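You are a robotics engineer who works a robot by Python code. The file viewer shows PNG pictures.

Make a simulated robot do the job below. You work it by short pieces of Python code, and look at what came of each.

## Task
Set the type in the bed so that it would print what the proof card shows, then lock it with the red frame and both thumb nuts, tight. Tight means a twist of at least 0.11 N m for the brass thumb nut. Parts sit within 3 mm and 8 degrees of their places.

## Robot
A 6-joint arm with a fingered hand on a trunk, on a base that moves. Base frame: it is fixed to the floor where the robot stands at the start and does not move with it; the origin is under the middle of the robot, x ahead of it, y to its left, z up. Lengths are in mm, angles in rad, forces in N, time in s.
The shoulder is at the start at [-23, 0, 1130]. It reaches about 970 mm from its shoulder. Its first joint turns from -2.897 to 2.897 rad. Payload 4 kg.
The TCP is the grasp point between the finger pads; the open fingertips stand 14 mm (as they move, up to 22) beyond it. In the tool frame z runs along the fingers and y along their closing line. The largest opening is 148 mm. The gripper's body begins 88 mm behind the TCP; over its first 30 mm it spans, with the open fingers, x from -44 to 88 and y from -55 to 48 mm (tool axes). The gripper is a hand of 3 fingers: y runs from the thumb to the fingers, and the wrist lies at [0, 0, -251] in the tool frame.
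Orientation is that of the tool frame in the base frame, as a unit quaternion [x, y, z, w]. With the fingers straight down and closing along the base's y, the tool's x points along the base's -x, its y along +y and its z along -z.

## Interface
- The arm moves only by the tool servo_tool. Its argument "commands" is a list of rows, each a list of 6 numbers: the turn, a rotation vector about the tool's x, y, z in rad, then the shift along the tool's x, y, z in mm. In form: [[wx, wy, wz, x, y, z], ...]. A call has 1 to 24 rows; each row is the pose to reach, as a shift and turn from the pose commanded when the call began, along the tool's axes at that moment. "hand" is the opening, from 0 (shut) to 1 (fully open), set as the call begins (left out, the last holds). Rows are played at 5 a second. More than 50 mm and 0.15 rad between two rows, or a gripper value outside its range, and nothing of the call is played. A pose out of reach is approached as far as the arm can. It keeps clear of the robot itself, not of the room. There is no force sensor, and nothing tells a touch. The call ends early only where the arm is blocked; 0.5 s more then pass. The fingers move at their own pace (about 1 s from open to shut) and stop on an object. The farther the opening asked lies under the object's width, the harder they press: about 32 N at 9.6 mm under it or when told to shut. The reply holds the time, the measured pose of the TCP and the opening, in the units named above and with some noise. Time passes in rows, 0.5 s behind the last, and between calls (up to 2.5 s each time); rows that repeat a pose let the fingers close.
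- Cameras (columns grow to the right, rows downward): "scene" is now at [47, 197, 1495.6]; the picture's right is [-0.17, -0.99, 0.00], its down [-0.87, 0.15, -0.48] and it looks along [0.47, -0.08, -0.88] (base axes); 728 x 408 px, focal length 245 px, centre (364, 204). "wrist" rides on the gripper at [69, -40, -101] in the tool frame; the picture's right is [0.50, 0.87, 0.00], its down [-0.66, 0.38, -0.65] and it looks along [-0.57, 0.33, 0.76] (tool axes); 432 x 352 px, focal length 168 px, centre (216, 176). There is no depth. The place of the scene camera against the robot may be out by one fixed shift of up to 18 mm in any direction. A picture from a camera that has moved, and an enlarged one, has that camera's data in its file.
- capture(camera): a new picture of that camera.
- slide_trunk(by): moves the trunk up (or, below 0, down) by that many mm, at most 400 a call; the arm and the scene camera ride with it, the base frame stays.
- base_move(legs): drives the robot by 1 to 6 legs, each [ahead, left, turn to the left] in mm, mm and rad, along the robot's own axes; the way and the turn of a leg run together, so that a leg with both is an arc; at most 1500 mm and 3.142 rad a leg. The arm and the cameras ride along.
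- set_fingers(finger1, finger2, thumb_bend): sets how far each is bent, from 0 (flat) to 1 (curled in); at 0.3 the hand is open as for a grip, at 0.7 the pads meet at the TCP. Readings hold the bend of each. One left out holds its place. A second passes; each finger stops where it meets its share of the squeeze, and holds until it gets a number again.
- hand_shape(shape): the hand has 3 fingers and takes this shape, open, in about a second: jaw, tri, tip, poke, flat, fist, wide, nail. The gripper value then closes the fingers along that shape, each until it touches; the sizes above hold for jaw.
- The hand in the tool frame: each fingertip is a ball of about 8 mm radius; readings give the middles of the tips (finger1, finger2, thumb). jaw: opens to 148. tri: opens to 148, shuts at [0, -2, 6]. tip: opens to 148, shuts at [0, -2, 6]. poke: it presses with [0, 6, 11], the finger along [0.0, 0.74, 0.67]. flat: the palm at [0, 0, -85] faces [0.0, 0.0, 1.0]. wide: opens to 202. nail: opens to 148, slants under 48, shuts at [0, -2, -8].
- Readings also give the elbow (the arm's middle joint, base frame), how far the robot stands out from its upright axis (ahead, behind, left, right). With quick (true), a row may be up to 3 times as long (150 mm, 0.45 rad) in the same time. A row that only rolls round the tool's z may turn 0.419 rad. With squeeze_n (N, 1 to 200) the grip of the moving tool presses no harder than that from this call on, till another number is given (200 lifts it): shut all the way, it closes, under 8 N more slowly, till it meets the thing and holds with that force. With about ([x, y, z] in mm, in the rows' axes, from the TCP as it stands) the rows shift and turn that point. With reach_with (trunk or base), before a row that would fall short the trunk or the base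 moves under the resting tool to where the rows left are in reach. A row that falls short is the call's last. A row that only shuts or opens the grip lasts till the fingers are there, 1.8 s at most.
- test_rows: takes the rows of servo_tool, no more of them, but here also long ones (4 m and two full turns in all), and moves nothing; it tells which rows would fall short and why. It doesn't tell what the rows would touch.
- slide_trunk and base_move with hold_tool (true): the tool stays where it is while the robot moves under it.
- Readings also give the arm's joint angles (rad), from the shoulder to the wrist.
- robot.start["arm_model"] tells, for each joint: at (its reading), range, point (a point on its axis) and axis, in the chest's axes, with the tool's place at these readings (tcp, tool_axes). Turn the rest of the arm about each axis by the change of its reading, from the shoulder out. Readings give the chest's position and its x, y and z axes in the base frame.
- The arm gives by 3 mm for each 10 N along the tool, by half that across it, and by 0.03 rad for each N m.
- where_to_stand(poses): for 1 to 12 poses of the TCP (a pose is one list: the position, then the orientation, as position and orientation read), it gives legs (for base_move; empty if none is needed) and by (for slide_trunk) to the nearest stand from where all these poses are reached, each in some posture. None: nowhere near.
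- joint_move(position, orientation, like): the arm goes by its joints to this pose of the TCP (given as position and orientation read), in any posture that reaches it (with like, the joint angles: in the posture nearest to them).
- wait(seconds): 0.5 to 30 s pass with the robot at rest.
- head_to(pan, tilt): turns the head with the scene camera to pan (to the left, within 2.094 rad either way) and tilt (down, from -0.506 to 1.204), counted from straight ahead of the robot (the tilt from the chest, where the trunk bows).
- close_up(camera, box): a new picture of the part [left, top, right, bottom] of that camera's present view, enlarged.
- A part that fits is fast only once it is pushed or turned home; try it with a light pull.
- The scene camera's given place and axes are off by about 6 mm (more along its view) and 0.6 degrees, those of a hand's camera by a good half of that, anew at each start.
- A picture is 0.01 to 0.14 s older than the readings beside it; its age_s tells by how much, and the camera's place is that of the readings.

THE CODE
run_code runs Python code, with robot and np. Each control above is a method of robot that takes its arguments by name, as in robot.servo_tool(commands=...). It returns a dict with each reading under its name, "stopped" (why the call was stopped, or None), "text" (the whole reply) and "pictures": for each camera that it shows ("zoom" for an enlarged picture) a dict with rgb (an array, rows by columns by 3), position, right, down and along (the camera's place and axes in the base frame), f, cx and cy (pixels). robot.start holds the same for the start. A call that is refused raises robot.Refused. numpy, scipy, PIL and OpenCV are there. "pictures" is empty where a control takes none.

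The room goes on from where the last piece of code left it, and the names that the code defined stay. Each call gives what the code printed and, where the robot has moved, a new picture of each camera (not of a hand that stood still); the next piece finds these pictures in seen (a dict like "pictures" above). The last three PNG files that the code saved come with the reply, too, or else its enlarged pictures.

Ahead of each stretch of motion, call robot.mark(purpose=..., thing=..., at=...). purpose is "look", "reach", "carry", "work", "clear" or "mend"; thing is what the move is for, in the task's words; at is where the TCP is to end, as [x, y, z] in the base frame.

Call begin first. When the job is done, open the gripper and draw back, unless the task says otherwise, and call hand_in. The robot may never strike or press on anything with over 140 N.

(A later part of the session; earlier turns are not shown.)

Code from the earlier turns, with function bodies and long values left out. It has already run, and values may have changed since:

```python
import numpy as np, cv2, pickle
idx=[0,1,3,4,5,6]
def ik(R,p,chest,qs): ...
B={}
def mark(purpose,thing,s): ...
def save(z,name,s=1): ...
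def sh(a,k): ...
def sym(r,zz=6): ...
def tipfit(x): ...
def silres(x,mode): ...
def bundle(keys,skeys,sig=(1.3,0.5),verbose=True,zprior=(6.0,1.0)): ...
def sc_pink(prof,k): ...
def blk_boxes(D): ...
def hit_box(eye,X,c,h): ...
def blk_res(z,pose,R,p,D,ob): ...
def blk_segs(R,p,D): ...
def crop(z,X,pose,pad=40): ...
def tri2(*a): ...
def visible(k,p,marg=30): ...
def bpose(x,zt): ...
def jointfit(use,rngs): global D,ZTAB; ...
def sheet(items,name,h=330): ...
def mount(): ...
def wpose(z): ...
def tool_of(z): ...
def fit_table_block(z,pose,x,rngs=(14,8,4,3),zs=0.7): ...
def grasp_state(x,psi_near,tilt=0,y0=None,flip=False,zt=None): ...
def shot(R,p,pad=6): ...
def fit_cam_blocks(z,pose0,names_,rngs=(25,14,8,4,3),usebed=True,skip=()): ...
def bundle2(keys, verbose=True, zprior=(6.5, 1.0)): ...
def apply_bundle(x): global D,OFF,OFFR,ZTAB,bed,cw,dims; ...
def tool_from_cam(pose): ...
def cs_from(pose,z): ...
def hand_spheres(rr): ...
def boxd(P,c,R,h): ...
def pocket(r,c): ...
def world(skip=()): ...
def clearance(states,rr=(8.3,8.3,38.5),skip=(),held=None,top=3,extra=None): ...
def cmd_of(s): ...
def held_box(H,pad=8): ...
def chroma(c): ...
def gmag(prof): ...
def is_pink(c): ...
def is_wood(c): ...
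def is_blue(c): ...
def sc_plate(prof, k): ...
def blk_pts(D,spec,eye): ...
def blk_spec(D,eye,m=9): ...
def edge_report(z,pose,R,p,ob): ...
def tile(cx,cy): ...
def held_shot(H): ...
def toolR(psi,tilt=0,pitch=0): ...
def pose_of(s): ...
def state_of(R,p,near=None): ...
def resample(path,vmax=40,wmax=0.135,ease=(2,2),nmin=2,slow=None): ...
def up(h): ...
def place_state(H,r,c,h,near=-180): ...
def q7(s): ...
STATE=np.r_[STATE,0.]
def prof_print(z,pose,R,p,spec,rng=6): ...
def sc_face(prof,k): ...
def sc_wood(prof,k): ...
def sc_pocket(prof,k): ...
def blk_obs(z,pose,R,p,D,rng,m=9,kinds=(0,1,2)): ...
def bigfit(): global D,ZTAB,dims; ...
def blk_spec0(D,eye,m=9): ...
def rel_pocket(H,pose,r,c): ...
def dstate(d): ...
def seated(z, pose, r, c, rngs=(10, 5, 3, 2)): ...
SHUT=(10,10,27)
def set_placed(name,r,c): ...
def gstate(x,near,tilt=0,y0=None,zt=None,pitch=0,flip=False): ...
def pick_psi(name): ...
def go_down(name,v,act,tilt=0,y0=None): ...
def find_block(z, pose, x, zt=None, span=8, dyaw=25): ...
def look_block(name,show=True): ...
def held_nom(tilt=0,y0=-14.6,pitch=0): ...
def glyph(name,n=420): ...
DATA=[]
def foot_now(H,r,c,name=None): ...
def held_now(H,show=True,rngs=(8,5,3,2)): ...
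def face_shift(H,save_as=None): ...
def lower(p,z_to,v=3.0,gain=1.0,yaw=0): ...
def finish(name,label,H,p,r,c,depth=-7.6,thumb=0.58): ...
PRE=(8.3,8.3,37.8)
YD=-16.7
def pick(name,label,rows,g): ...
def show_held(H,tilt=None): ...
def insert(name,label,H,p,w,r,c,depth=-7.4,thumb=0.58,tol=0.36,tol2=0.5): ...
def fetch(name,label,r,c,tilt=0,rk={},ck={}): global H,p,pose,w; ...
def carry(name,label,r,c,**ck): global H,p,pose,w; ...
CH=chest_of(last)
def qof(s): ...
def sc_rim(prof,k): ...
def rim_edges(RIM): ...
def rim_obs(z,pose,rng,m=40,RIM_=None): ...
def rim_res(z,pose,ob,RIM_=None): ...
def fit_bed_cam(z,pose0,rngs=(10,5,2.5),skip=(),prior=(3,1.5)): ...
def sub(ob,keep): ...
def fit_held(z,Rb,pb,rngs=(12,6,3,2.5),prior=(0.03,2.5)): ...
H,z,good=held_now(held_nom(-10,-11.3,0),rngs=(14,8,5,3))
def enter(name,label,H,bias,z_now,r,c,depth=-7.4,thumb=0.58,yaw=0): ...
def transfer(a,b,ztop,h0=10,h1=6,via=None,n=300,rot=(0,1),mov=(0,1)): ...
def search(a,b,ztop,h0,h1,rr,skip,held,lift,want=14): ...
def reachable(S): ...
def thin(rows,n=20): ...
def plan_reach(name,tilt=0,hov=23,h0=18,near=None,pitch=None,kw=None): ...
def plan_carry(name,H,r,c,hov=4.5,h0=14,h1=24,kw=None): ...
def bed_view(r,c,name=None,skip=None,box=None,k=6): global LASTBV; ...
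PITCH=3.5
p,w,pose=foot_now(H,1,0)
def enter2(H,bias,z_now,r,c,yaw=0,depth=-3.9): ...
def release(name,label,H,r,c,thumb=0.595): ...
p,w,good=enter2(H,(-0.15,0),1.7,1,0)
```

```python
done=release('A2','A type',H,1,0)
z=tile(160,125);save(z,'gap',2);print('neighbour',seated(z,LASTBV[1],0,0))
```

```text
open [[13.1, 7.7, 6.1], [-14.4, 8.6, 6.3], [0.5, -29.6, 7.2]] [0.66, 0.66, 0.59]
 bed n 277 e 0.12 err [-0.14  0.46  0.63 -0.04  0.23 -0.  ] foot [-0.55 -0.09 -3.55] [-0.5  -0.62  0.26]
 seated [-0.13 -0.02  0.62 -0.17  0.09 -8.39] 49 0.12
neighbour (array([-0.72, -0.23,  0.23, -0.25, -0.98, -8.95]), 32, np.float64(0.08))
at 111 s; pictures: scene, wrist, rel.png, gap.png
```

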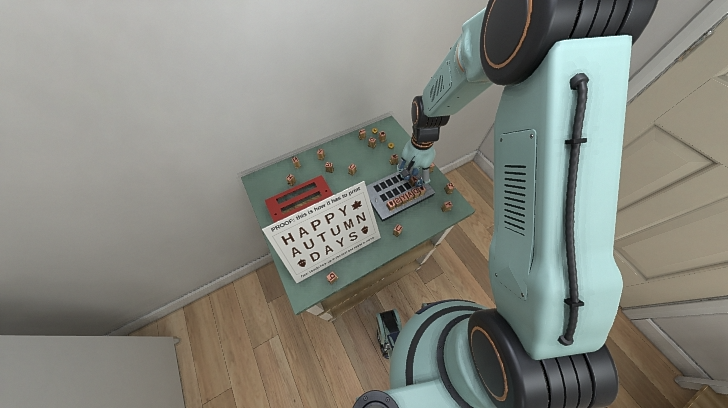

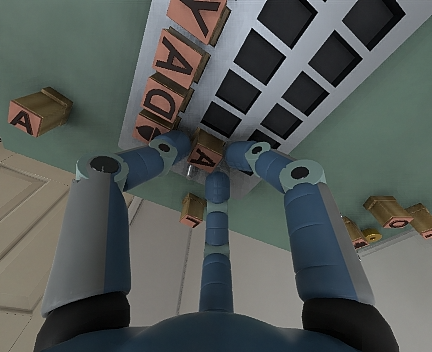

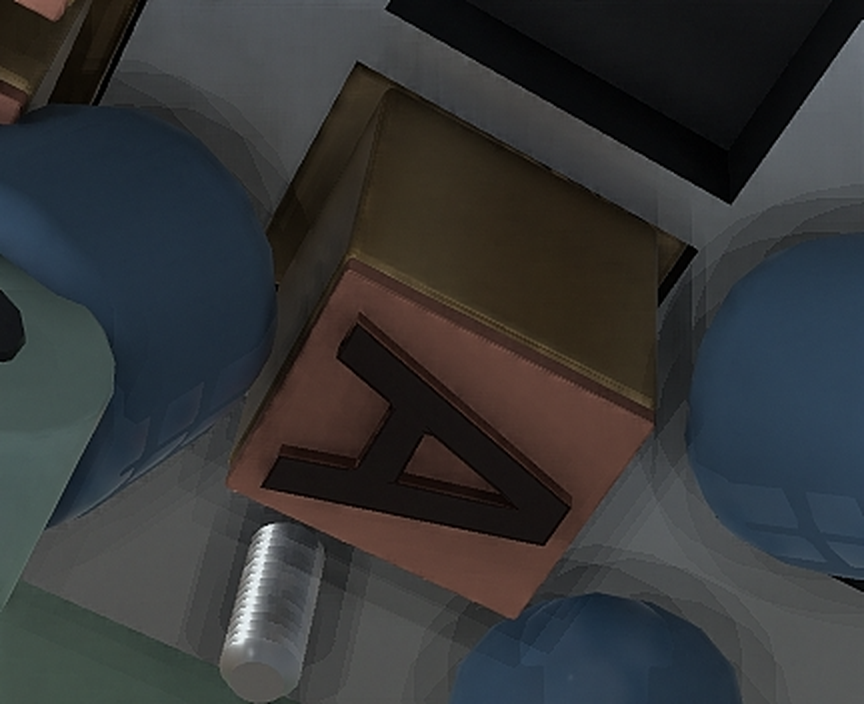

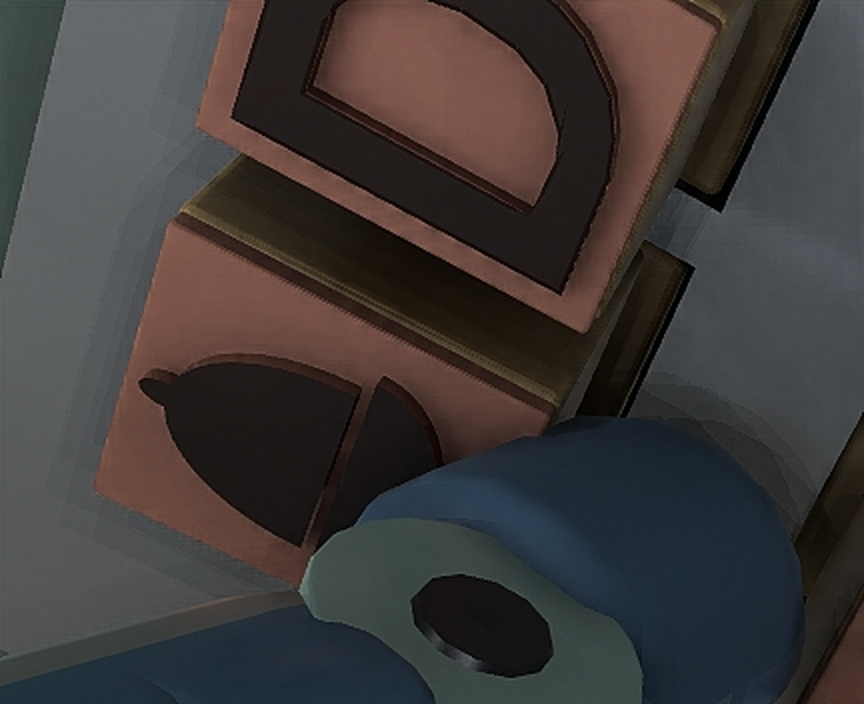

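```python
OPEN=(16.5,16.5,29.6);ERRB=np.array([0.0,0.8,0,0,0,0])
def set_in(name,label,r,c):
    global p,w,pose
    for stage in range(2):
        err=(DATA[-1][2]-DATA[-1][1]);E=ERRB[:2]
        bias=-(p[:2]+(p[:2]-err[:2]+E))/2;zc=p[2]-err[2]+0.3
        yaw=w[2] if abs(w[2])>0.5 else 0
        if max(abs(p[:2]))<=(0.45,0.6)[stage] and max(abs(err[:2]-E))<=(0.65,0.9)[stage] and abs(w[2])<1.2:
            p,w,good=enter2(H,bias,zc,r,c,yaw=yaw)
            return good and release(name,label,H,r,c)
        if stage==0:
            lower([-bias[0],-bias[1],zc],1.7,v=1.6,yaw=yaw);p,w,pose=foot_now(H,r,c)
    print('NOT LINED UP');save(held_shot(H),'h',2);return False
def job(name,label,r,c,**kw):
    return fetch(name,label,r,c,**kw) and set_in(name,label,r,c)
print(job('U1','U type',1,1))
```

```text
U1 grasp [ 570.1  -45.1  831.8 -244.2    0.     3.5] q7 58 rows 12 {'ztop': 882, 'h0': 18, 'h1': 1, 'via': (0, 0, 0), 'rot': (0, 1)} 
 path [(9.0, 'U1', 103, 14), (9.2, 'A2', 0, 7), (10.0, 'ac1', 0, 14), (14.1, 'D', 0, 14)] 
 down [(16.9, 'table', 0, 0), (50.7, 'R', 0, 15), (67.0, 'bed', 0, 14), (70.6, 'frame', 0, 16)]
  every row is in reach
 U1 seen (0.98): shift [-0.42 -1.34] dz -0.05 dyaw 0.1  e 0.29 n 60/71 in tool [ -0.67 -16.82  29.8 ]
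 U1 seen (0.98): shift [-0.84  1.77] dz -0.80 dyaw 1.4  e 0.12 n 64/72 in tool [  1.25 -14.76   6.36]
 shut [[7.5, 5.9, 5.8], [-7.3, 6.4, 6.4], [0.3, -27.7, 6.2]] 19.2
 grip grip pt [  1.47 -11.29   6.33] rot [ 0.26 -2.04  2.74] e 0.17 n 80
U1 to (1, 1) [ 423.8 -157.4  857.6 -183.3   -0.3    2. ] rows 14 {'ztop': 892, 'h0': 14, 'h1': 24, 'via': (-30, -25, 0), 'rot': (0, 1)} 
 path [(6.9, 'A2', 100, 39), (17.4, 'D', 100, 36), (18.5, 'A1', 100, 38), (18.5, 'ac1', 100, 36)] 
 down [(-3.3, 'A2', 5, 7), (0.6, 'D', 6, 15), (7.0, 'ac1', 6, 15), (7.6, 'A1', 6, 15), (10.9, 'bed', 6, 0)]
  every row is in reach
 held grip pt [  1.83 -11.43   5.88] rot [-0.15 -2.22  3.13] e 0.14 n 80 [13, 11]
 bed n 284 e 0.11 err [ 0.33 -0.02 -0.27 -0.03 -0.04  0.27] foot [ 0.16 -0.66  4.75] [-0.43  0.11  0.37]
 bed n 272 e 0.11 err [-0.06  0.82  0.51 -0.05 -0.06  0.22] foot [-0.2  0.4  1.9] [-0.45  0.06  0.35]
 bed n 257 e 0.12 err [-0.01  0.94  1.03 -0.06 -0.05  0.24] foot [ 0.    0.13 -3.16] [-0.45  0.08  0.34]
 face moved [-0.    0.02] 44
 open [[13.2, 9.4, 6.4], [-14.0, 8.3, 6.3], [0.1, -28.5, 4.6]] [0.65, 0.65, 0.58]
 bed n 263 e 0.12 err [-0.03  0.9   1.1  -0.06 -0.05  0.23] foot [-0.   0.1 -3.1] [-0.44  0.06  0.34]
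 seated [-0.38  0.4   0.84 -0.06 -0.1  -8.31] 47 0.15
True
at 124 s; pictures: scene, wrist, grip.png, h.png, rel.png
```

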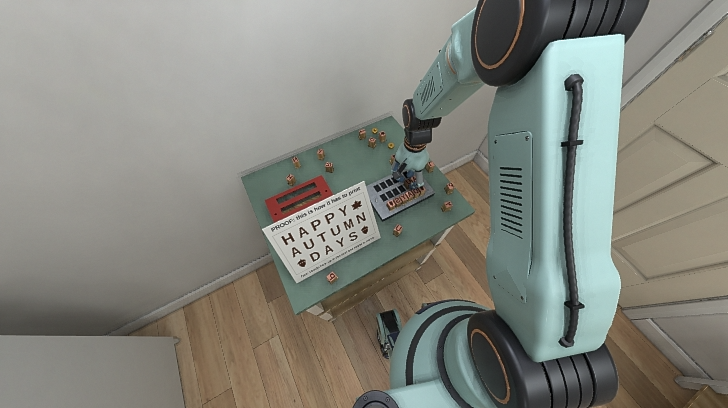

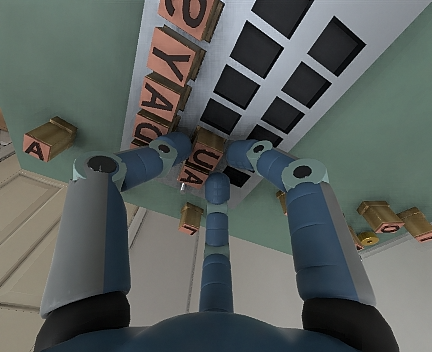

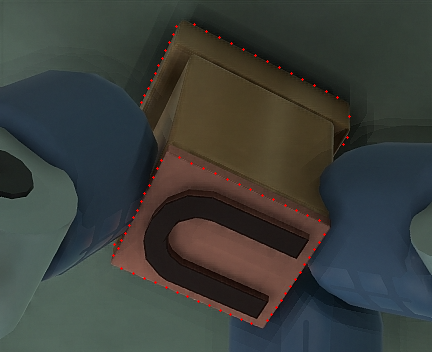

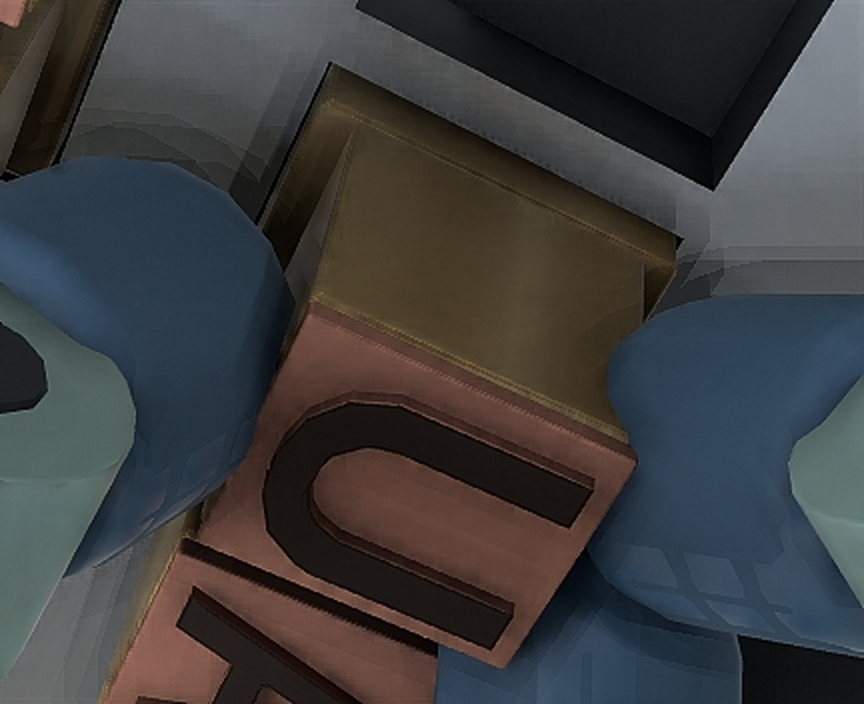

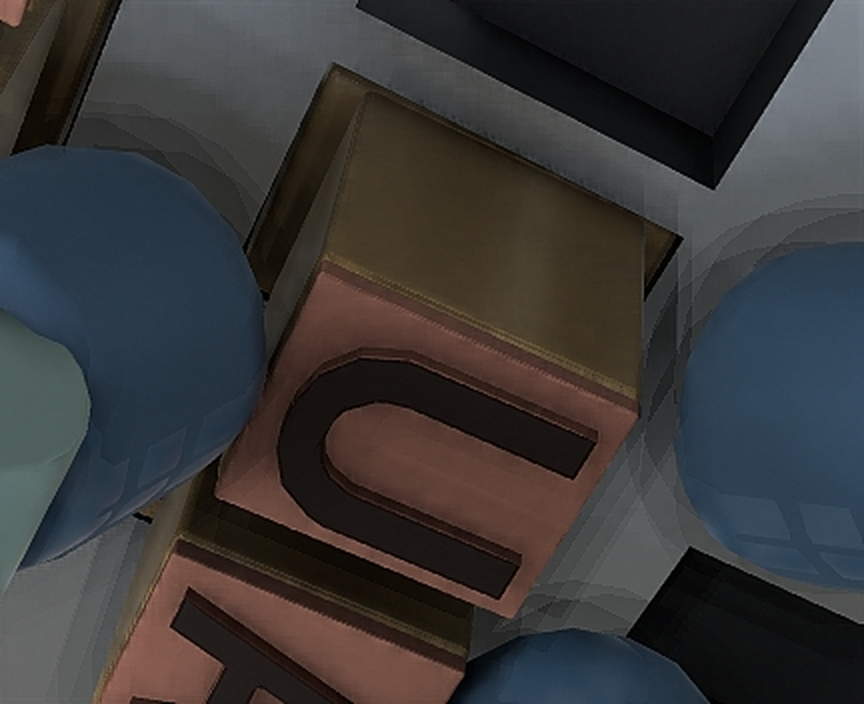

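```python
src=open('lib12.py').read();i=src.index('def pick(');j=src.index('def show_held(');exec(src[i:j].replace('abs(o[0])>1.3','abs(o[0])>1.1'))
print(job('T','T type',1,2,tilt=-3))
```

```text
T grasp [ 689.6 -121.5  831.8  -98.5   -3.     3.5] q7 -91 rows 15 {'ztop': 882, 'h0': 18, 'h1': 1, 'via': (-30, 0, 0), 'rot': (0, 1)} 
 path [(7.3, 'wall', 100, 11), (8.2, 'A2', 0, 7), (9.0, 'T', 103, 14), (9.1, 'U1', 0, 0)] 
 down [(11.4, 'wall', 0, 11), (16.5, 'table', 0, 0), (16.8, 'nutB', 0, 14), (28.3, 'O', 0, 15)]
  every row is in reach
 T seen (0.98): shift [ 0.86 -0.17] dz 0.23 dyaw -0.7  e 0.19 n 66/72 in tool [  1.49 -15.47  27.87]
 T seen (0.99): shift [ 0.45 -0.71] dz -0.85 dyaw 0.1  e 0.30 n 70/72 in tool [ -0.03 -15.15   7.17]
 shut [[7.3, 5.6, 6.9], [-6.9, 6.4, 6.0], [0.4, -26.8, 6.6]] 19.1
 grip grip pt [ -0.22 -11.48   6.53] rot [ 2.57 -1.72 -0.66] e 0.09 n 81
T to (1, 2) [ 424.2 -132.2  857.8 -179.9   -2.6    1.7] rows 16 {'ztop': 892, 'h0': 14, 'h1': 24, 'via': (-30, 0, 0), 'rot': (0, 1)} 
 path [(6.9, 'U1', 100, 39), (10.3, 'wall', 0, 11), (17.4, 'A1', 100, 38), (18.5, 'D', 100, 36)] 
 down [(-1.2, 'U1', 5, 7), (0.8, 'A1', 6, 15), (7.0, 'Y1', 6, 15), (7.8, 'D', 6, 15), (10.8, 'bed', 6, 0)]
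  every row is in reach
 held grip pt [ -0.62 -11.61   6.68] rot [ 3.65 -1.46 -0.97] e 0.16 n 73 [13, 7]
 bed n 243 e 0.09 err [-0.52  1.23  1.89  0.16 -0.01  0.2 ] foot [-0.89  0.49  6.31] [ 1.06  0.45 -0.17]
 bed n 237 e 0.10 err [ 0.69  0.53  1.07  0.19 -0.    0.18] foot [ 0.92 -0.47  2.47] [ 1.06  0.44 -0.14]
NOT LINED UP
False
at 136 s; pictures: scene, wrist, look.png, grip.png, h.png
```

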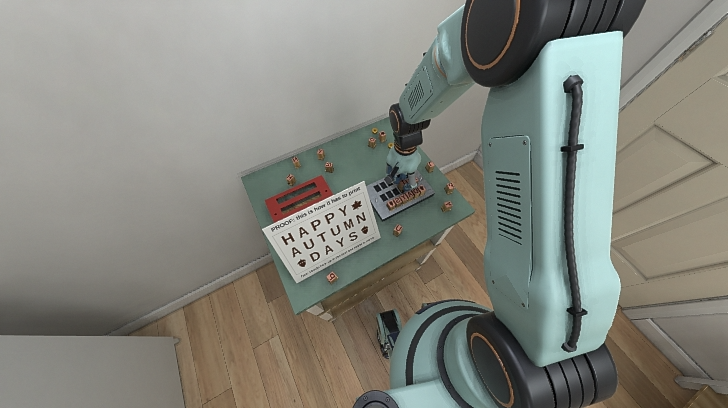

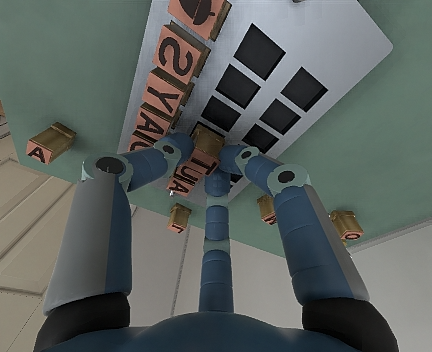

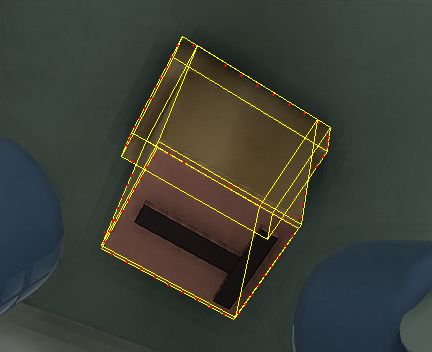

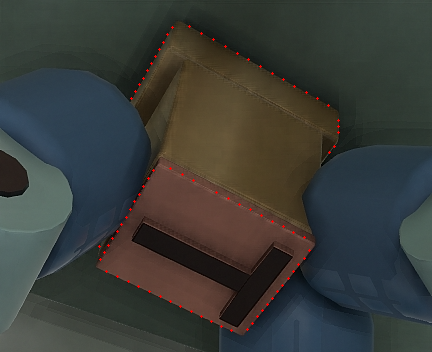

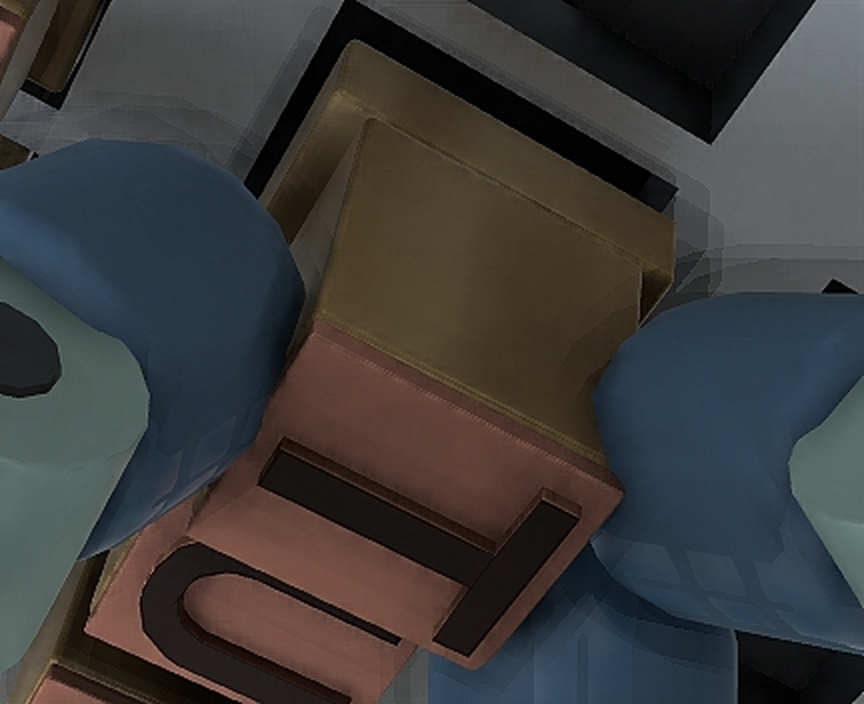

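```python
lower([0.62,-0.33,2.47],1.3,v=1.6);p,w,pose=foot_now(H,1,2)
if max(abs(p[:2]))<0.55:
    err=DATA[-1][2]-DATA[-1][1];bias=-(p[:2]+(p[:2]-err[:2]+[0.1,0.8]))/2
    p,w,good=enter2(H,bias,p[2],1,2,depth=-3.8)
    if good: print(release('T','T type',H,1,2))
```

```text
bed n 234 e 0.10 err [0.16 0.75 0.86 0.2  0.01 0.21] foot [-0.24  0.09  1.09] [ 1.07  0.47 -0.13]
 bed n 220 e 0.10 err [0.32 0.56 0.09 0.21 0.02 0.23] foot [ 0.18 -0.21 -4.57] [ 1.08  0.49 -0.12]
 face moved [-0.07  0.02] 43
 open [[13.9, 8.0, 6.7], [-14.3, 7.6, 6.4], [-0.1, -29.8, 5.4]] [0.65, 0.65, 0.59]
 bed n 224 e 0.10 err [ 0.38  0.53  0.34  0.2  -0.    0.2 ] foot [ 0.26 -0.25 -4.33] [ 1.06  0.45 -0.13]
 seated [-0.45  2.92  0.08 -0.07 -0.05 -7.85] 50 0.13
True
at 138 s; pictures: scene, wrist, h.png, rel.png
```

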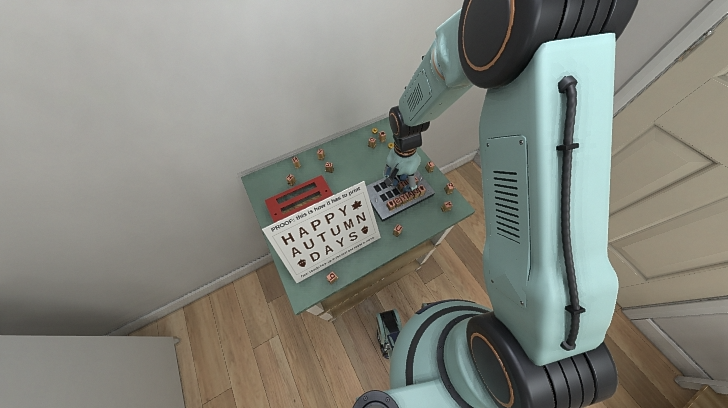

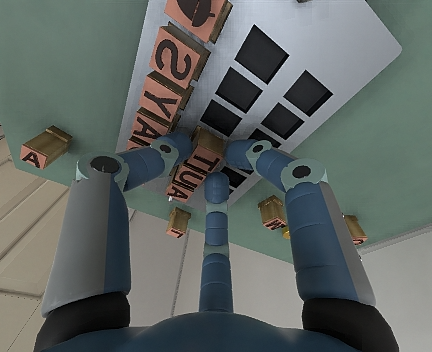

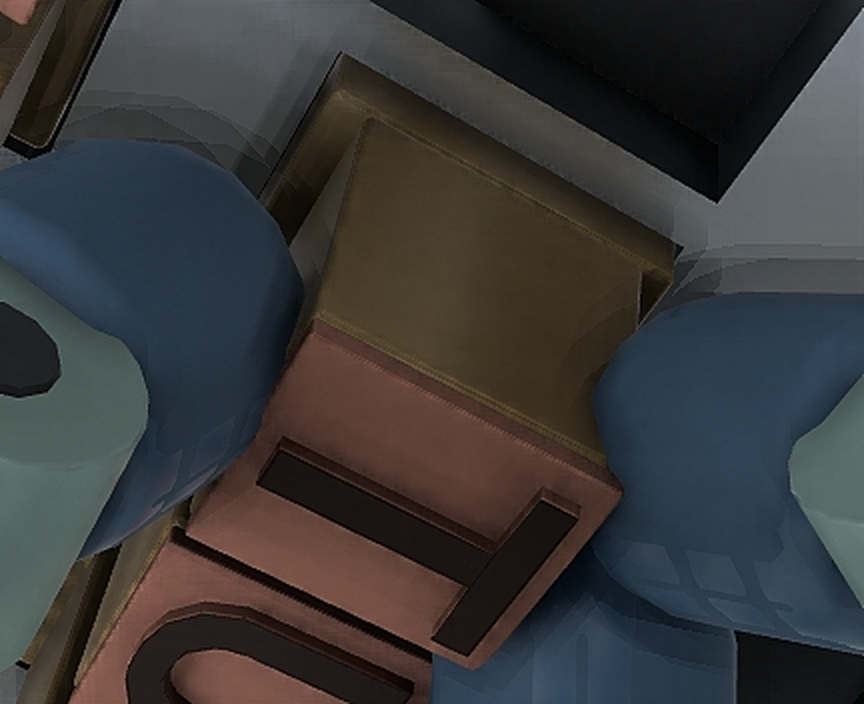

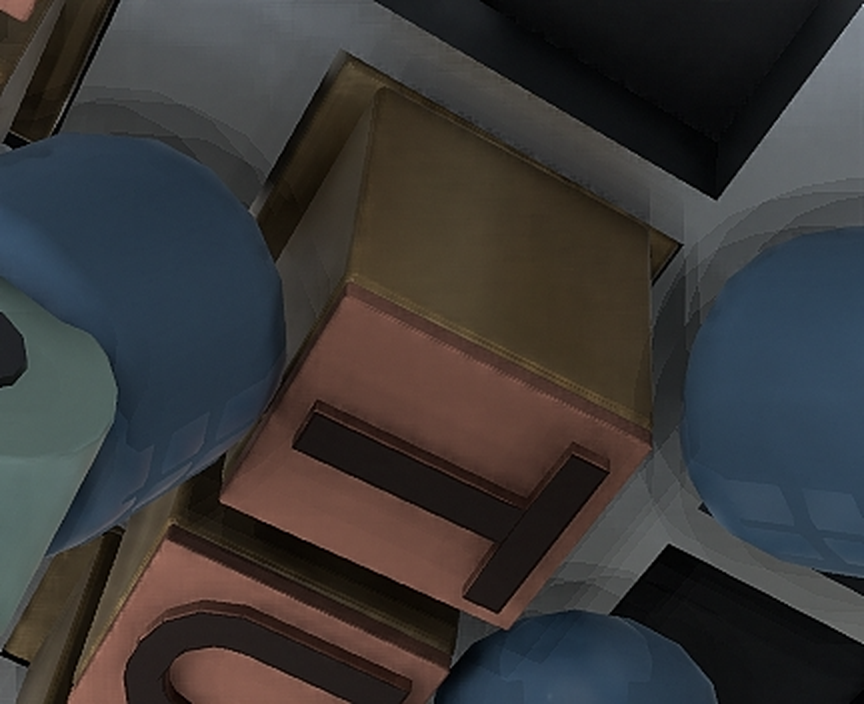

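```python
def release(name,label,H,r,c,thumb=0.59):
    mark('clear',label,STATE+up(25))
    rr=robot.set_fingers(finger1=0.655,finger2=0.655,thumb_bend=thumb);print(' open',rr['fingertips'],rr['bend'])
    p,w,pose=foot_now(H,r,c);z=held_shot(H);save(z,'rel',2)
    s=seated(z,pose,r,c,rngs=(16,10,5,3,2));print(' seated',*s)
    if abs(s[0][5]+8.3)<0.7 and s[1]>25: set_placed(name,r,c);return True
    print('NOT SEATED?');return False
def try_tilts(name,r,c,tilts,pitch=None):
    pitch=PITCH if pitch is None else pitch
    for t in tilts:
        g=gstate(B[name]['x'],pick_psi(name),t,y0=YD,pitch=pitch);Hn=held_nom(t,-11.3,pitch-1.5)
        az=np.arctan2(*(pose_of(g)[1]-[-23,0,0])[1::-1]);q,e=ik(*pose_of(g),CH,[-az,0.6,0,1.9,0,0.5,np.radians(q7(g))])
        print(t,'pick',clearance([g+up(d) for d in(0,10,23)],PRE,skip=(name,'table'),top=2),'q',q[idx],round(e,1))
        print('   place',[x for x in clearance([place_state(Hn,r,c,d) for d in(35,20,5,-4)],SHUT,skip=(name,'table'),top=12) if x[1] not in B][:3],clearance([place_state(Hn,r,c,-4)],SHUT,skip=(name,'table'),top=2))
try_tilts('U2',1,3,(0,4,8,11));try_tilts('M',1,4,(0,4,8));try_tilts('N',1,5,(6,10,14,18))
```

```text
0 pick [(6.4, 'card', 0, 31), (15.5, 'ac2', 0, 3)] q [-0.11  0.48  2.36  0.16  0.21  0.73] 0.0
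   place [(13.6, 'bed', 3, 0), (30.7, 'card', 3, 31), (47.1, 'stud1', 3, 2)] [(-1.7, 'T', 0, 7), (2.6, 'Y1', 0, 15)]
4 pick [(15.6, 'card', 0, 31), (18.4, 'ac2', 0, 3)] q [-0.07  0.47  2.4   0.58  0.15  0.28] 0.0
   place [(13.0, 'bed', 3, 7), (38.9, 'card', 3, 31), (48.8, 'stud1', 3, 2)] [(-1.7, 'T', 0, 7), (2.6, 'Y1', 0, 15)]
8 pick [(21.4, 'ac2', 0, 3), (21.8, 'bed', 0, 2)] q [-0.04  0.47  2.44  1.27  0.14 -0.44] 0.0
   place [(12.3, 'bed', 3, 7), (47.4, 'card', 3, 31), (50.6, 'stud1', 3, 2)] [(-1.7, 'T', 0, 7), (2.5, 'Y1', 0, 15)]
11 pick [(23.0, 'bed', 0, 1), (23.6, 'ac2', 0, 3)] q [-0.01  0.47  2.47 -1.45 -0.18  2.26] 0.0
   place [(11.9, 'bed', 3, 7), (52.0, 'stud1', 3, 2), (53.9, 'card', 3, 31)] [(-1.7, 'T', 0, 7), (2.4, 'Y1', 0, 15)]
0 pick [(23.1, 'bed', 0, 9), (35.2, 'nutA', 0, 2)] q [0.04 0.83 1.45 0.1  0.74 1.29] 0.0
   place [(8.2, 'card', 3, 31), (13.6, 'bed', 3, 0), (30.2, 'stud1', 3, 1)] [(2.6, 'S', 0, 15), (8.2, 'card', 0, 31)]
4 pick [(21.2, 'bed', 0, 9), (37.1, 'nutA', 0, 2)] q [0.05 0.8  1.53 0.14 0.63 1.25] 0.0
   place [(13.0, 'bed', 3, 7), (16.5, 'card', 3, 31), (31.1, 'stud1', 3, 1)] [(2.6, 'S', 0, 15), (8.0, 'Y1', 0, 15)]
8 pick [(19.4, 'bed', 0, 9), (39.1, 'nutA', 0, 2)] q [0.05 0.77 1.61 0.19 0.52 1.19] 0.0
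   place [(12.3, 'bed', 3, 7), (25.0, 'card', 3, 31), (32.2, 'stud1', 3, 1)] [(2.5, 'S', 0, 15), (7.4, 'Y1', 0, 15)]
6 pick [(-17.3, 'wall', 0, 30), (35.0, 'H', 0, 15)] q [-0.46  1.42  0.21  0.06  1.38  0.14] 14.0
   place [(-1.1, 'card', 3, 31), (12.7, 'bed', 3, 7), (14.2, 'stud1', 3, 0)] [(-1.1, 'card', 0, 31), (2.5, 'ac2', 0, 15)]
10 pick [(-16.7, 'wall', 0, 30), (35.6, 'H', 0, 15)] q [-0.44  1.43  0.21  0.13  1.38  0.11] 12.5
   place [(7.5, 'card', 3, 31), (12.0, 'bed', 3, 7), (14.5, 'stud1', 3, 0)] [(2.4, 'ac2', 0, 15), (7.1, 'S', 0, 15)]
14 pick [(-16.0, 'wall', 0, 30), (36.2, 'H', 0, 15)] q [-0.42  1.43  0.21  0.2   1.38  0.07] 11.3
   place [(11.4, 'bed', 3, 7), (14.9, 'stud1', 3, 0), (16.2, 'card', 3, 31)] [(2.3, 'ac2', 0, 15), (6.6, 'S', 0, 15)]
18 pick [(-15.2, 'wall', 0, 30), (36.4, 'H', 0, 14)] q [-0.39  1.44  0.21  0.27  1.38  0.04] 10.3
   place [(10.8, 'bed', 3, 7), (15.2, 'stud1', 3, 0), (25.2, 'card', 3, 31)] [(2.2, 'ac2', 0, 15), (6.0, 'S', 0, 15)]
at 138 s; pictures: none, as the robot has not moved
```

```python
def set_in(name,label,r,c):
    global p,w,pose
    for stage in range(3):
        err=(DATA[-1][2]-DATA[-1][1]);E=np.array([0.1,0.8])
        bias=-(p[:2]+(p[:2]-err[:2]+E))/2;zc=p[2]-err[2]+0.6
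        yaw=w[2] if abs(w[2])>0.5 else 0
        if max(abs(p[:2]))<=(0.45,0.58,0.6)[stage] and max(abs(err[:2]-E))<=(0.65,0.9,1.0)[stage] and abs(w[2])<1.2:
            p,w,good=enter2(H,bias,zc,r,c,yaw=yaw,depth=-3.7)
            return good and release(name,label,H,r,c)
        if stage<2:
            lower([-bias[0],-bias[1],zc],(2.0,1.2)[stage],v=1.6,yaw=yaw);p,w,pose=foot_now(H,r,c)
    print('NOT LINED UP');save(held_shot(H),'h',2);return False
ERRB=np.array([0.1,0.8,0.4,0,0,0])
print(job('U2','U type',1,3,tilt=2,rk=dict(pitch=3)))
```

```text
U2 grasp [ 304.3  -57.6  831.9 -244.5    2.     3. ] q7 50 rows 13 {'ztop': 882, 'h0': 18, 'h1': 1, 'via': (0, 0, 0), 'rot': (0, 1)} 
 path [(8.9, 'U2', 103, 14), (9.5, 'T', 0, 0), (9.7, 'U1', 0, 7), (10.6, 'A1', 0, 14)] 
 down [(11.0, 'card', 0, 31), (16.8, 'table', 0, 7), (17.2, 'ac2', 0, 3), (19.3, 'bed', 0, 2)]
  every row is in reach
 U2 seen (0.98): shift [-0.43 -0.75] dz -1.05 dyaw -0.3  e 0.21 n 61/71 in tool [  0.   -16.04  29.29]
 U2 seen (0.97): shift [-0.11  0.94] dz -0.01 dyaw 0.1  e 0.27 n 59/72 in tool [ -1.43 -15.09   6.13]
 U2 seen (0.97): shift [ 0.91 -0.02] dz -0.69 dyaw -0.0  e 0.18 n 58/72 in tool [  0.14 -14.98   5.93]
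 shut [[6.5, 6.3, 6.1], [-8.6, 5.7, 5.5], [-0.2, -26.9, 7.1]] 18.7
 grip grip pt [ -0.34 -11.07   5.75] rot [-2.22 -2.74 -0.54] e 0.11 n 72
U2 to (1, 3) [ 424.  -110.   856.5 -179.9    2.2    2.7] rows 14 {'ztop': 892, 'h0': 14, 'h1': 24, 'via': (0, 0, 0), 'rot': (0, 1)} 
 path [(7.0, 'T', 100, 39), (14.3, 'Y1', 79, 36), (14.6, 'S', 76, 38), (14.8, 'ac2', 54, 41)] 
 down [(-1.5, 'T', 5, 7), (0.4, 'Y1', 6, 15), (6.9, 'A1', 6, 15), (7.4, 'S', 6, 15), (9.8, 'bed', 6, 7)]
  every row is in reach
 held grip pt [  0.12 -11.28   5.73] rot [-2.57 -1.87  0.27] e 0.15 n 75 [13, 9]
 bed n 193 e 0.07 err [0.75 1.69 0.29 0.02 0.27 0.04] foot [-0.    1.35  4.45] [-0.07  0.89  0.84]
 bed n 194 e 0.07 err [-0.15  1.49  0.48  0.22  0.27  0.03] foot [-0.62  0.48  1.87] [-0.06  0.88  0.33]
 bed n 192 e 0.07 err [0.21 1.04 0.16 0.22 0.29 0.05] foot [ 0.22 -0.09  0.77] [-0.04  0.91  0.33]
 bed n 177 e 0.07 err [-0.38  1.23  0.51  0.22  0.29  0.04] foot [-0.53  0.31 -3.79] [-0.03  0.9   0.33]
 face moved [-0.03  0.03] 42
 open [[13.5, 8.7, 6.1], [-14.3, 8.7, 6.2], [0.4, -28.5, 5.7]] [0.65, 0.65, 0.59]
 bed n 183 e 0.07 err [-0.58  1.3   0.62  0.22  0.26  0.03] foot [-0.72  0.36 -3.68] [-0.07  0.89  0.33]
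 seated [-0.35  0.7  -0.09  0.14 -0.08 -8.26] 49 0.09
True
at 152 s; pictures: scene, wrist, grip.png, h.png, rel.png
```

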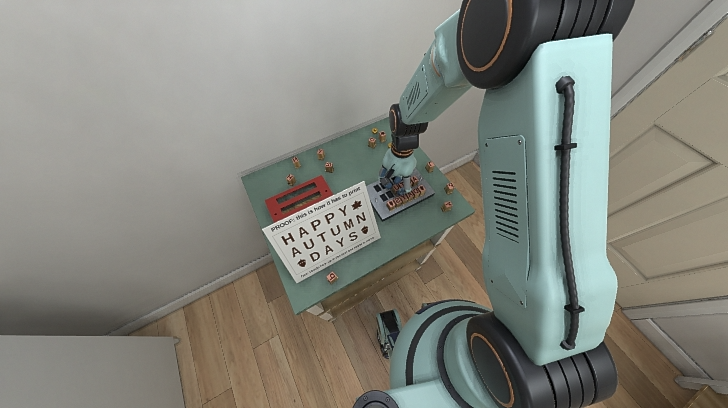

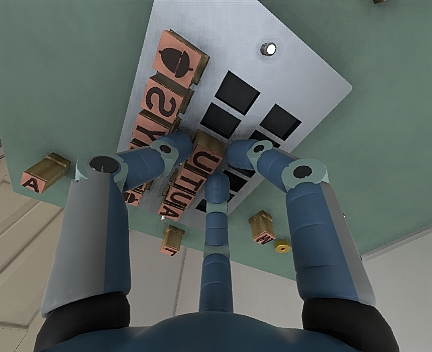

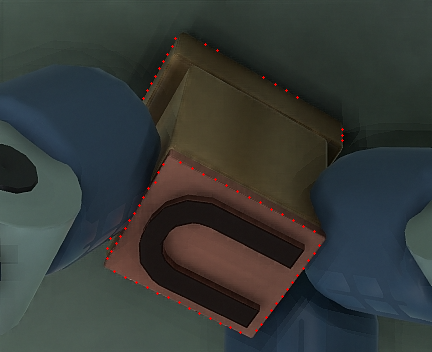

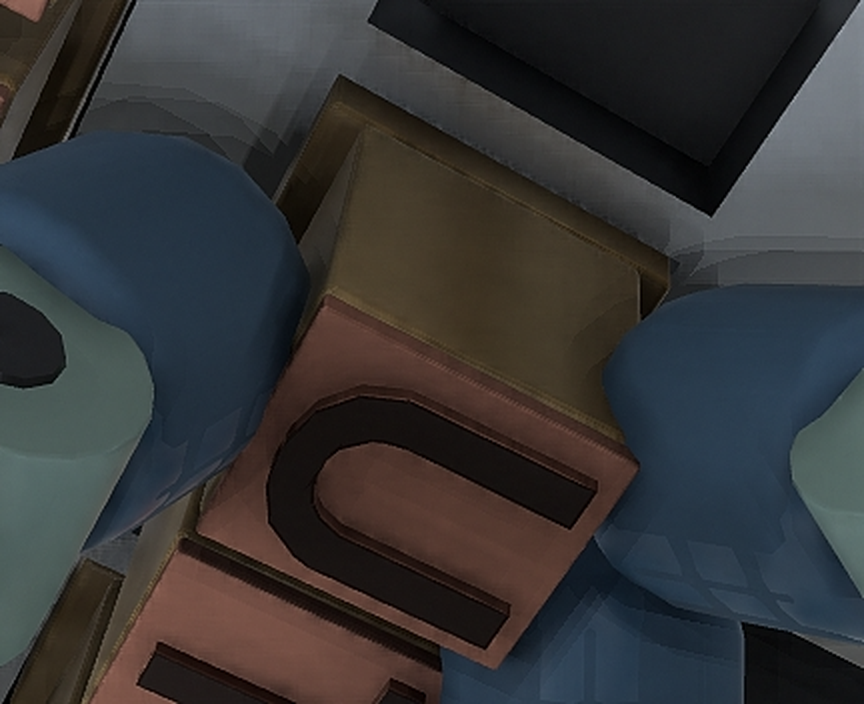

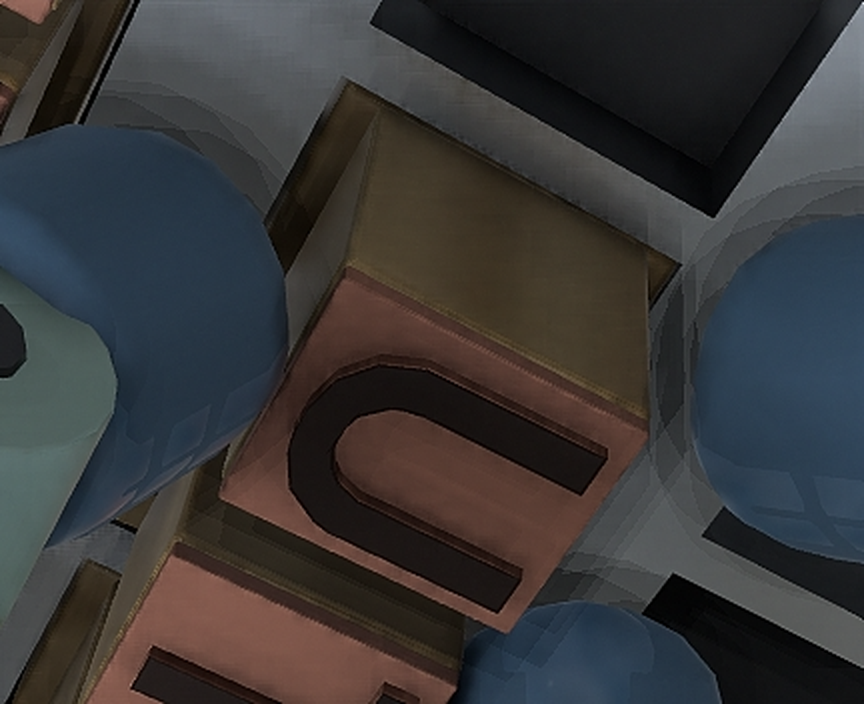

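```python
print(job('M','M type',1,4,tilt=4))
B['N']['x'][2]+=np.pi
try_tilts('N',1,5,(12,14,16))
```

```text
M grasp [ 525.5 -195.3  831.8 -280.     4.     3.5] q7 78 rows 17 {'ztop': 882, 'h0': 18, 'h1': 1, 'via': (0, 0, 0), 'rot': (0, 1)} 
 path [(7.6, 'T', 0, 7), (8.7, 'U2', 0, 7), (9.0, 'M', 103, 14), (10.3, 'Y1', 0, 14)] 
 down [(16.4, 'table', 0, 7), (21.2, 'bed', 0, 9), (37.1, 'nutA', 0, 2), (54.7, 'L', 0, 11)]
  every row is in reach
 M seen (0.99): shift [-0.23  0.36] dz -0.72 dyaw 0.1  e 0.25 n 66/71 in tool [ -2.66 -15.88  28.57]
 M seen (0.99): shift [-0.1  -0.18] dz -0.96 dyaw 0.4  e 0.15 n 65/72 in tool [  0.46 -14.62   6.81]
 shut [[7.1, 5.9, 5.7], [-8.0, 6.7, 6.0], [-0.1, -27.5, 7.3]] 18.7
 grip grip pt [  0.2  -11.1    6.92] rot [-3.81 -2.44  0.32] e 0.12 n 75
M to (1, 4) [ 424.3  -88.3  857.7 -180.8    3.8    2.4] rows 19 {'ztop': 892, 'h0': 14, 'h1': 24, 'via': (0, 0, 0), 'rot': (0, 1)} 
 path [(6.9, 'U2', 100, 39), (17.4, 'S', 100, 36), (18.4, 'T', 66, 36), (18.5, 'Y1', 100, 36)] 
 down [(-2.1, 'U2', 5, 7), (1.1, 'S', 6, 15), (6.9, 'Y1', 6, 15), (8.3, 'ac2', 6, 15), (10.5, 'T', 6, 9)]
  every row is in reach
 held grip pt [  0.55 -11.42   6.38] rot [-4.11 -2.98  0.32] e 0.12 n 70 [13, 9]
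 bed n 190 e 0.04 err [0.59 0.94 0.26 0.16 0.01 0.08] foot [0.41 0.29 4.96] [-0.29 -0.47  0.14]
 bed n 172 e 0.04 err [-0.2   1.24  0.12  0.12  0.01  0.08] foot [-0.54  0.37 -4.18] [-0.29 -0.47  0.11]
 face moved [-0.01  0.03] 41
 open [[13.3, 9.1, 6.2], [-14.3, 9.5, 5.6], [0.4, -29.6, 6.9]] [0.66, 0.66, 0.59]
 bed n 181 e 0.04 err [-0.12  1.03  0.35  0.13  0.01  0.08] foot [-0.46  0.15 -3.96] [-0.29 -0.47  0.12]
 seated [-0.61 -0.29  0.98  0.08 -0.38 -8.65] 48 0.15
True
12 pick [(11.2, 'H', 0, 9), (16.8, 'wall', 0, 18)] q [-0.59  1.2   0.72 -0.32  1.14 -2.73] 0.0
   place [(11.7, 'bed', 3, 7), (11.8, 'card', 3, 31), (14.7, 'stud1', 3, 0)] [(-1.7, 'M', 0, 7), (2.4, 'ac2', 0, 15)]
14 pick [(10.5, 'H', 0, 10), (16.8, 'wall', 0, 18)] q [-0.6   1.22  0.69 -0.35  1.17 -2.7 ] 0.0
   place [(11.4, 'bed', 3, 7), (14.9, 'stud1', 3, 0), (16.2, 'card', 3, 31)] [(-1.6, 'M', 0, 7), (2.3, 'ac2', 0, 15)]
16 pick [(9.5, 'H', 0, 10), (16.7, 'wall', 0, 18)] q [-0.61  1.24  0.65 -0.39  1.2  -2.69] 0.0
   place [(11.1, 'bed', 3, 7), (15.1, 'stud1', 3, 0), (20.7, 'card', 3, 31)] [(-1.6, 'M', 0, 7), (2.3, 'ac2', 0, 15)]
at 167 s; pictures: scene, wrist, grip.png, h.png, rel.png
```

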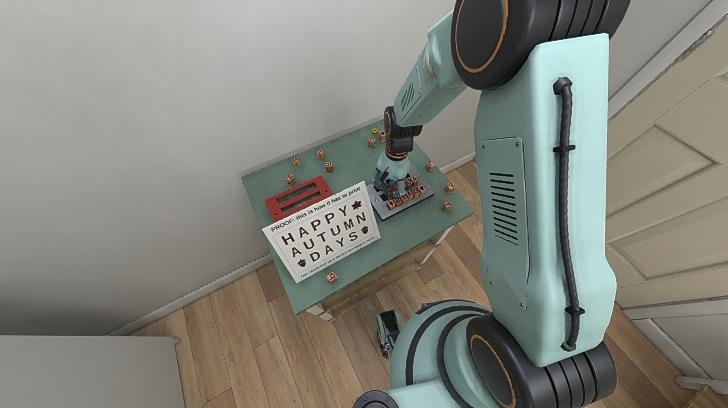

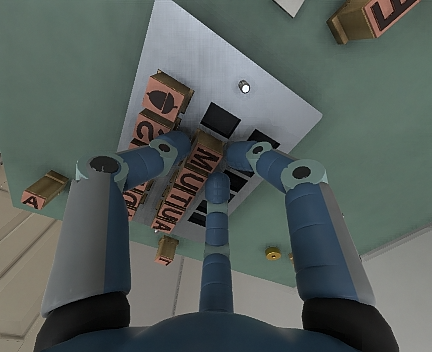

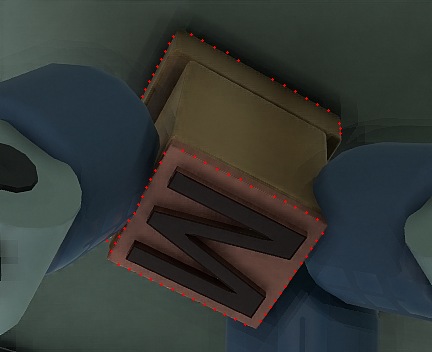

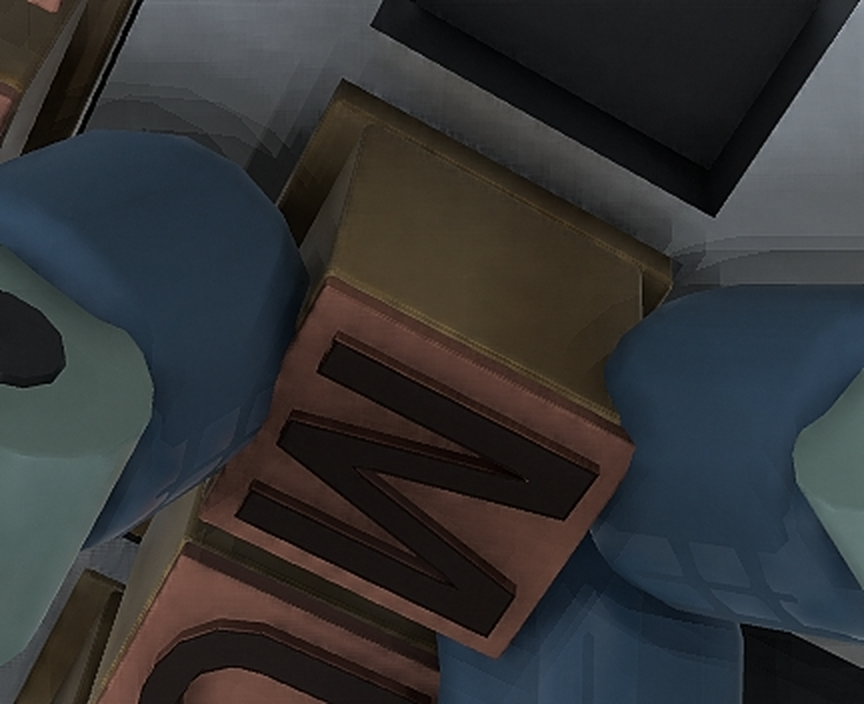

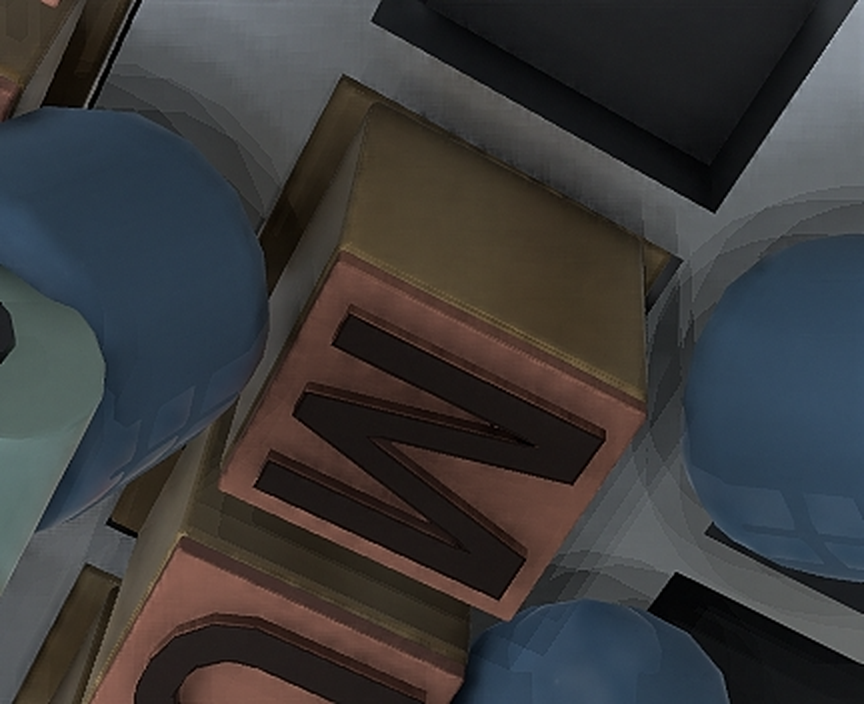

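```python
ERRB=np.array([0.1,1.3,0.4,0,0,0])
ok=fetch('N','N type',1,5,tilt=13)
```

```text
N grasp [668.8 128.9 831.6  -1.6  13.    3.5] q7 -164 rows 27 {'ztop': 882, 'h0': 18, 'h1': 1, 'via': (-30, -25, 0), 'rot': (0, 1)} 
 path [(7.5, 'U2', 0, 7), (8.7, 'M', 0, 7), (9.0, 'N', 103, 14), (10.4, 'S', 0, 14)] 
 down [(11.0, 'H', 0, 10), (15.2, 'table', 0, 7), (16.8, 'wall', 0, 18), (54.3, 'Y2', 0, 2)]
  every row is in reach
 N seen (0.96): shift [ 1.29 -0.08] dz -0.59 dyaw 0.4  e 0.32 n 66/70 in tool [ -6.23 -15.39  27.36]
 N seen (0.98): shift [-0.36  0.24] dz 0.27 dyaw 0.0  e 0.16 n 66/71 in tool [  1.09 -15.47   6.87]
 shut [[7.2, 6.0, 6.2], [-6.6, 5.6, 5.7], [0.2, -26.4, 5.4]] 18.8
 grip grip pt [  0.73 -10.8    7.04] rot [-13.28   0.03   0.2 ] e 0.16 n 69
N to (1, 5) [ 423.9  -67.9  857.9 -180.7   13.3   -0. ] rows 29 {'ztop': 892, 'h0': 14, 'h1': 24, 'via': (-30, -25, 0), 'rot': (0, 1)} 
 path [(6.9, 'M', 100, 39), (14.7, 'H', 0, 9), (17.4, 'ac2', 100, 38), (17.8, 'wall', 0, 18)] 
 down [(-2.6, 'M', 5, 7), (-0.4, 'ac2', 6, 15), (4.1, 'S', 6, 15), (6.9, 'U2', 6, 9), (9.9, 'bed', 6, 7)]
  every row is in reach
 held grip pt [  0.88 -11.36   7.09] rot [-12.5   -0.08   0.39] e 0.15 n 63 [13, 1]
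CHECK HELD
at 183 s; pictures: scene, wrist, look.png, grip.png, h.png
```

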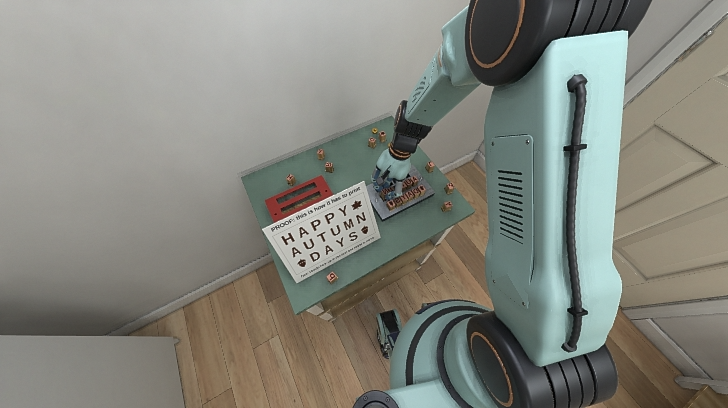

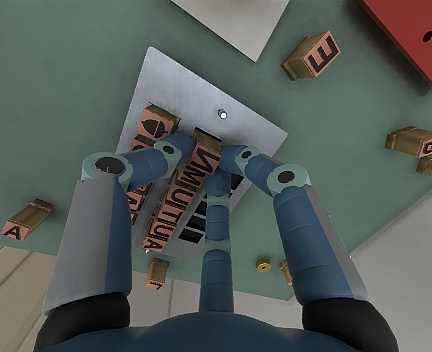

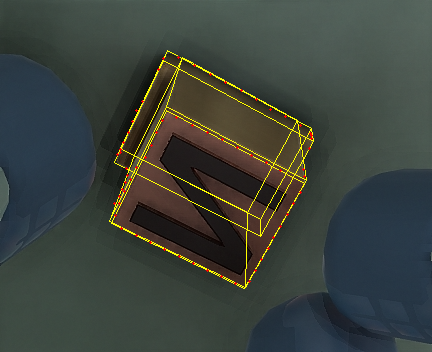

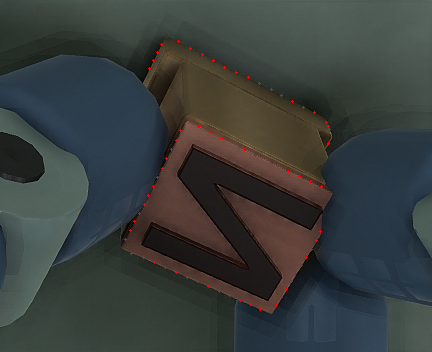

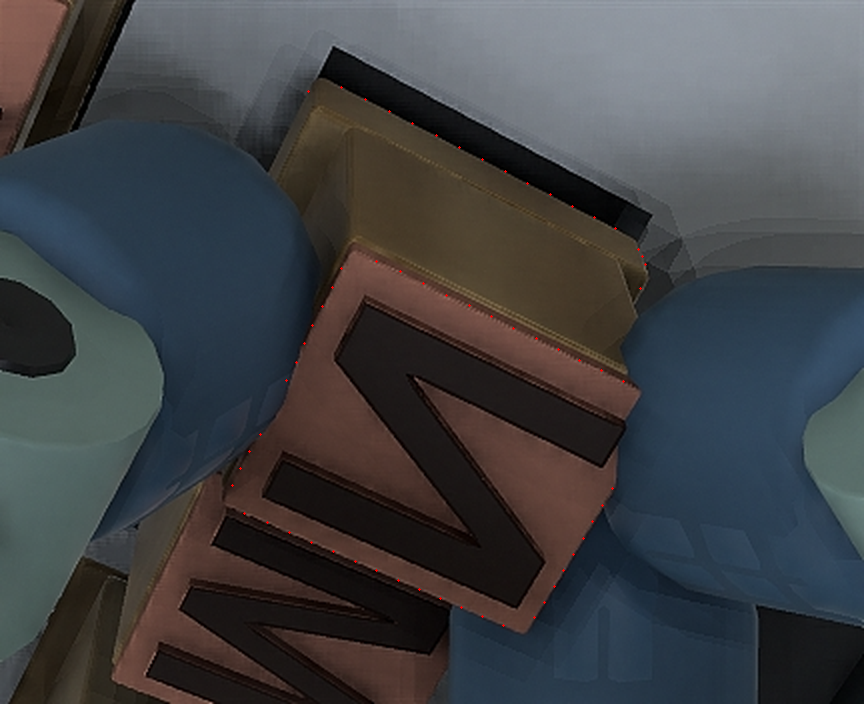

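```python
def sc_wood(prof,k):
    i=sh(prof,-k);o=sh(prof,k);a,b=chroma(o)
    finger=is_blue(o)&(o[...,2]>42)
    return gmag(prof),is_wood(i)&(((b<0.055)&(a<0.025))|(o.mean(2)<12))&~finger&(i.mean(2)>22)
H,z,good=held_now(H,rngs=(4,3));p,w,pose=foot_now(H,1,5);print(good)
```

```text
held grip pt [  0.88 -11.36   7.08] rot [-12.51  -0.03   0.37] e 0.13 n 65 [13, 3]
 bed n 151 e 0.03 err [-0.18  0.02  0.52  0.04 -0.01  0.38] foot [-1.02 -0.77  4.7 ] [0.76 0.3  0.2 ]
False
at 183 s; pictures: h.png
```

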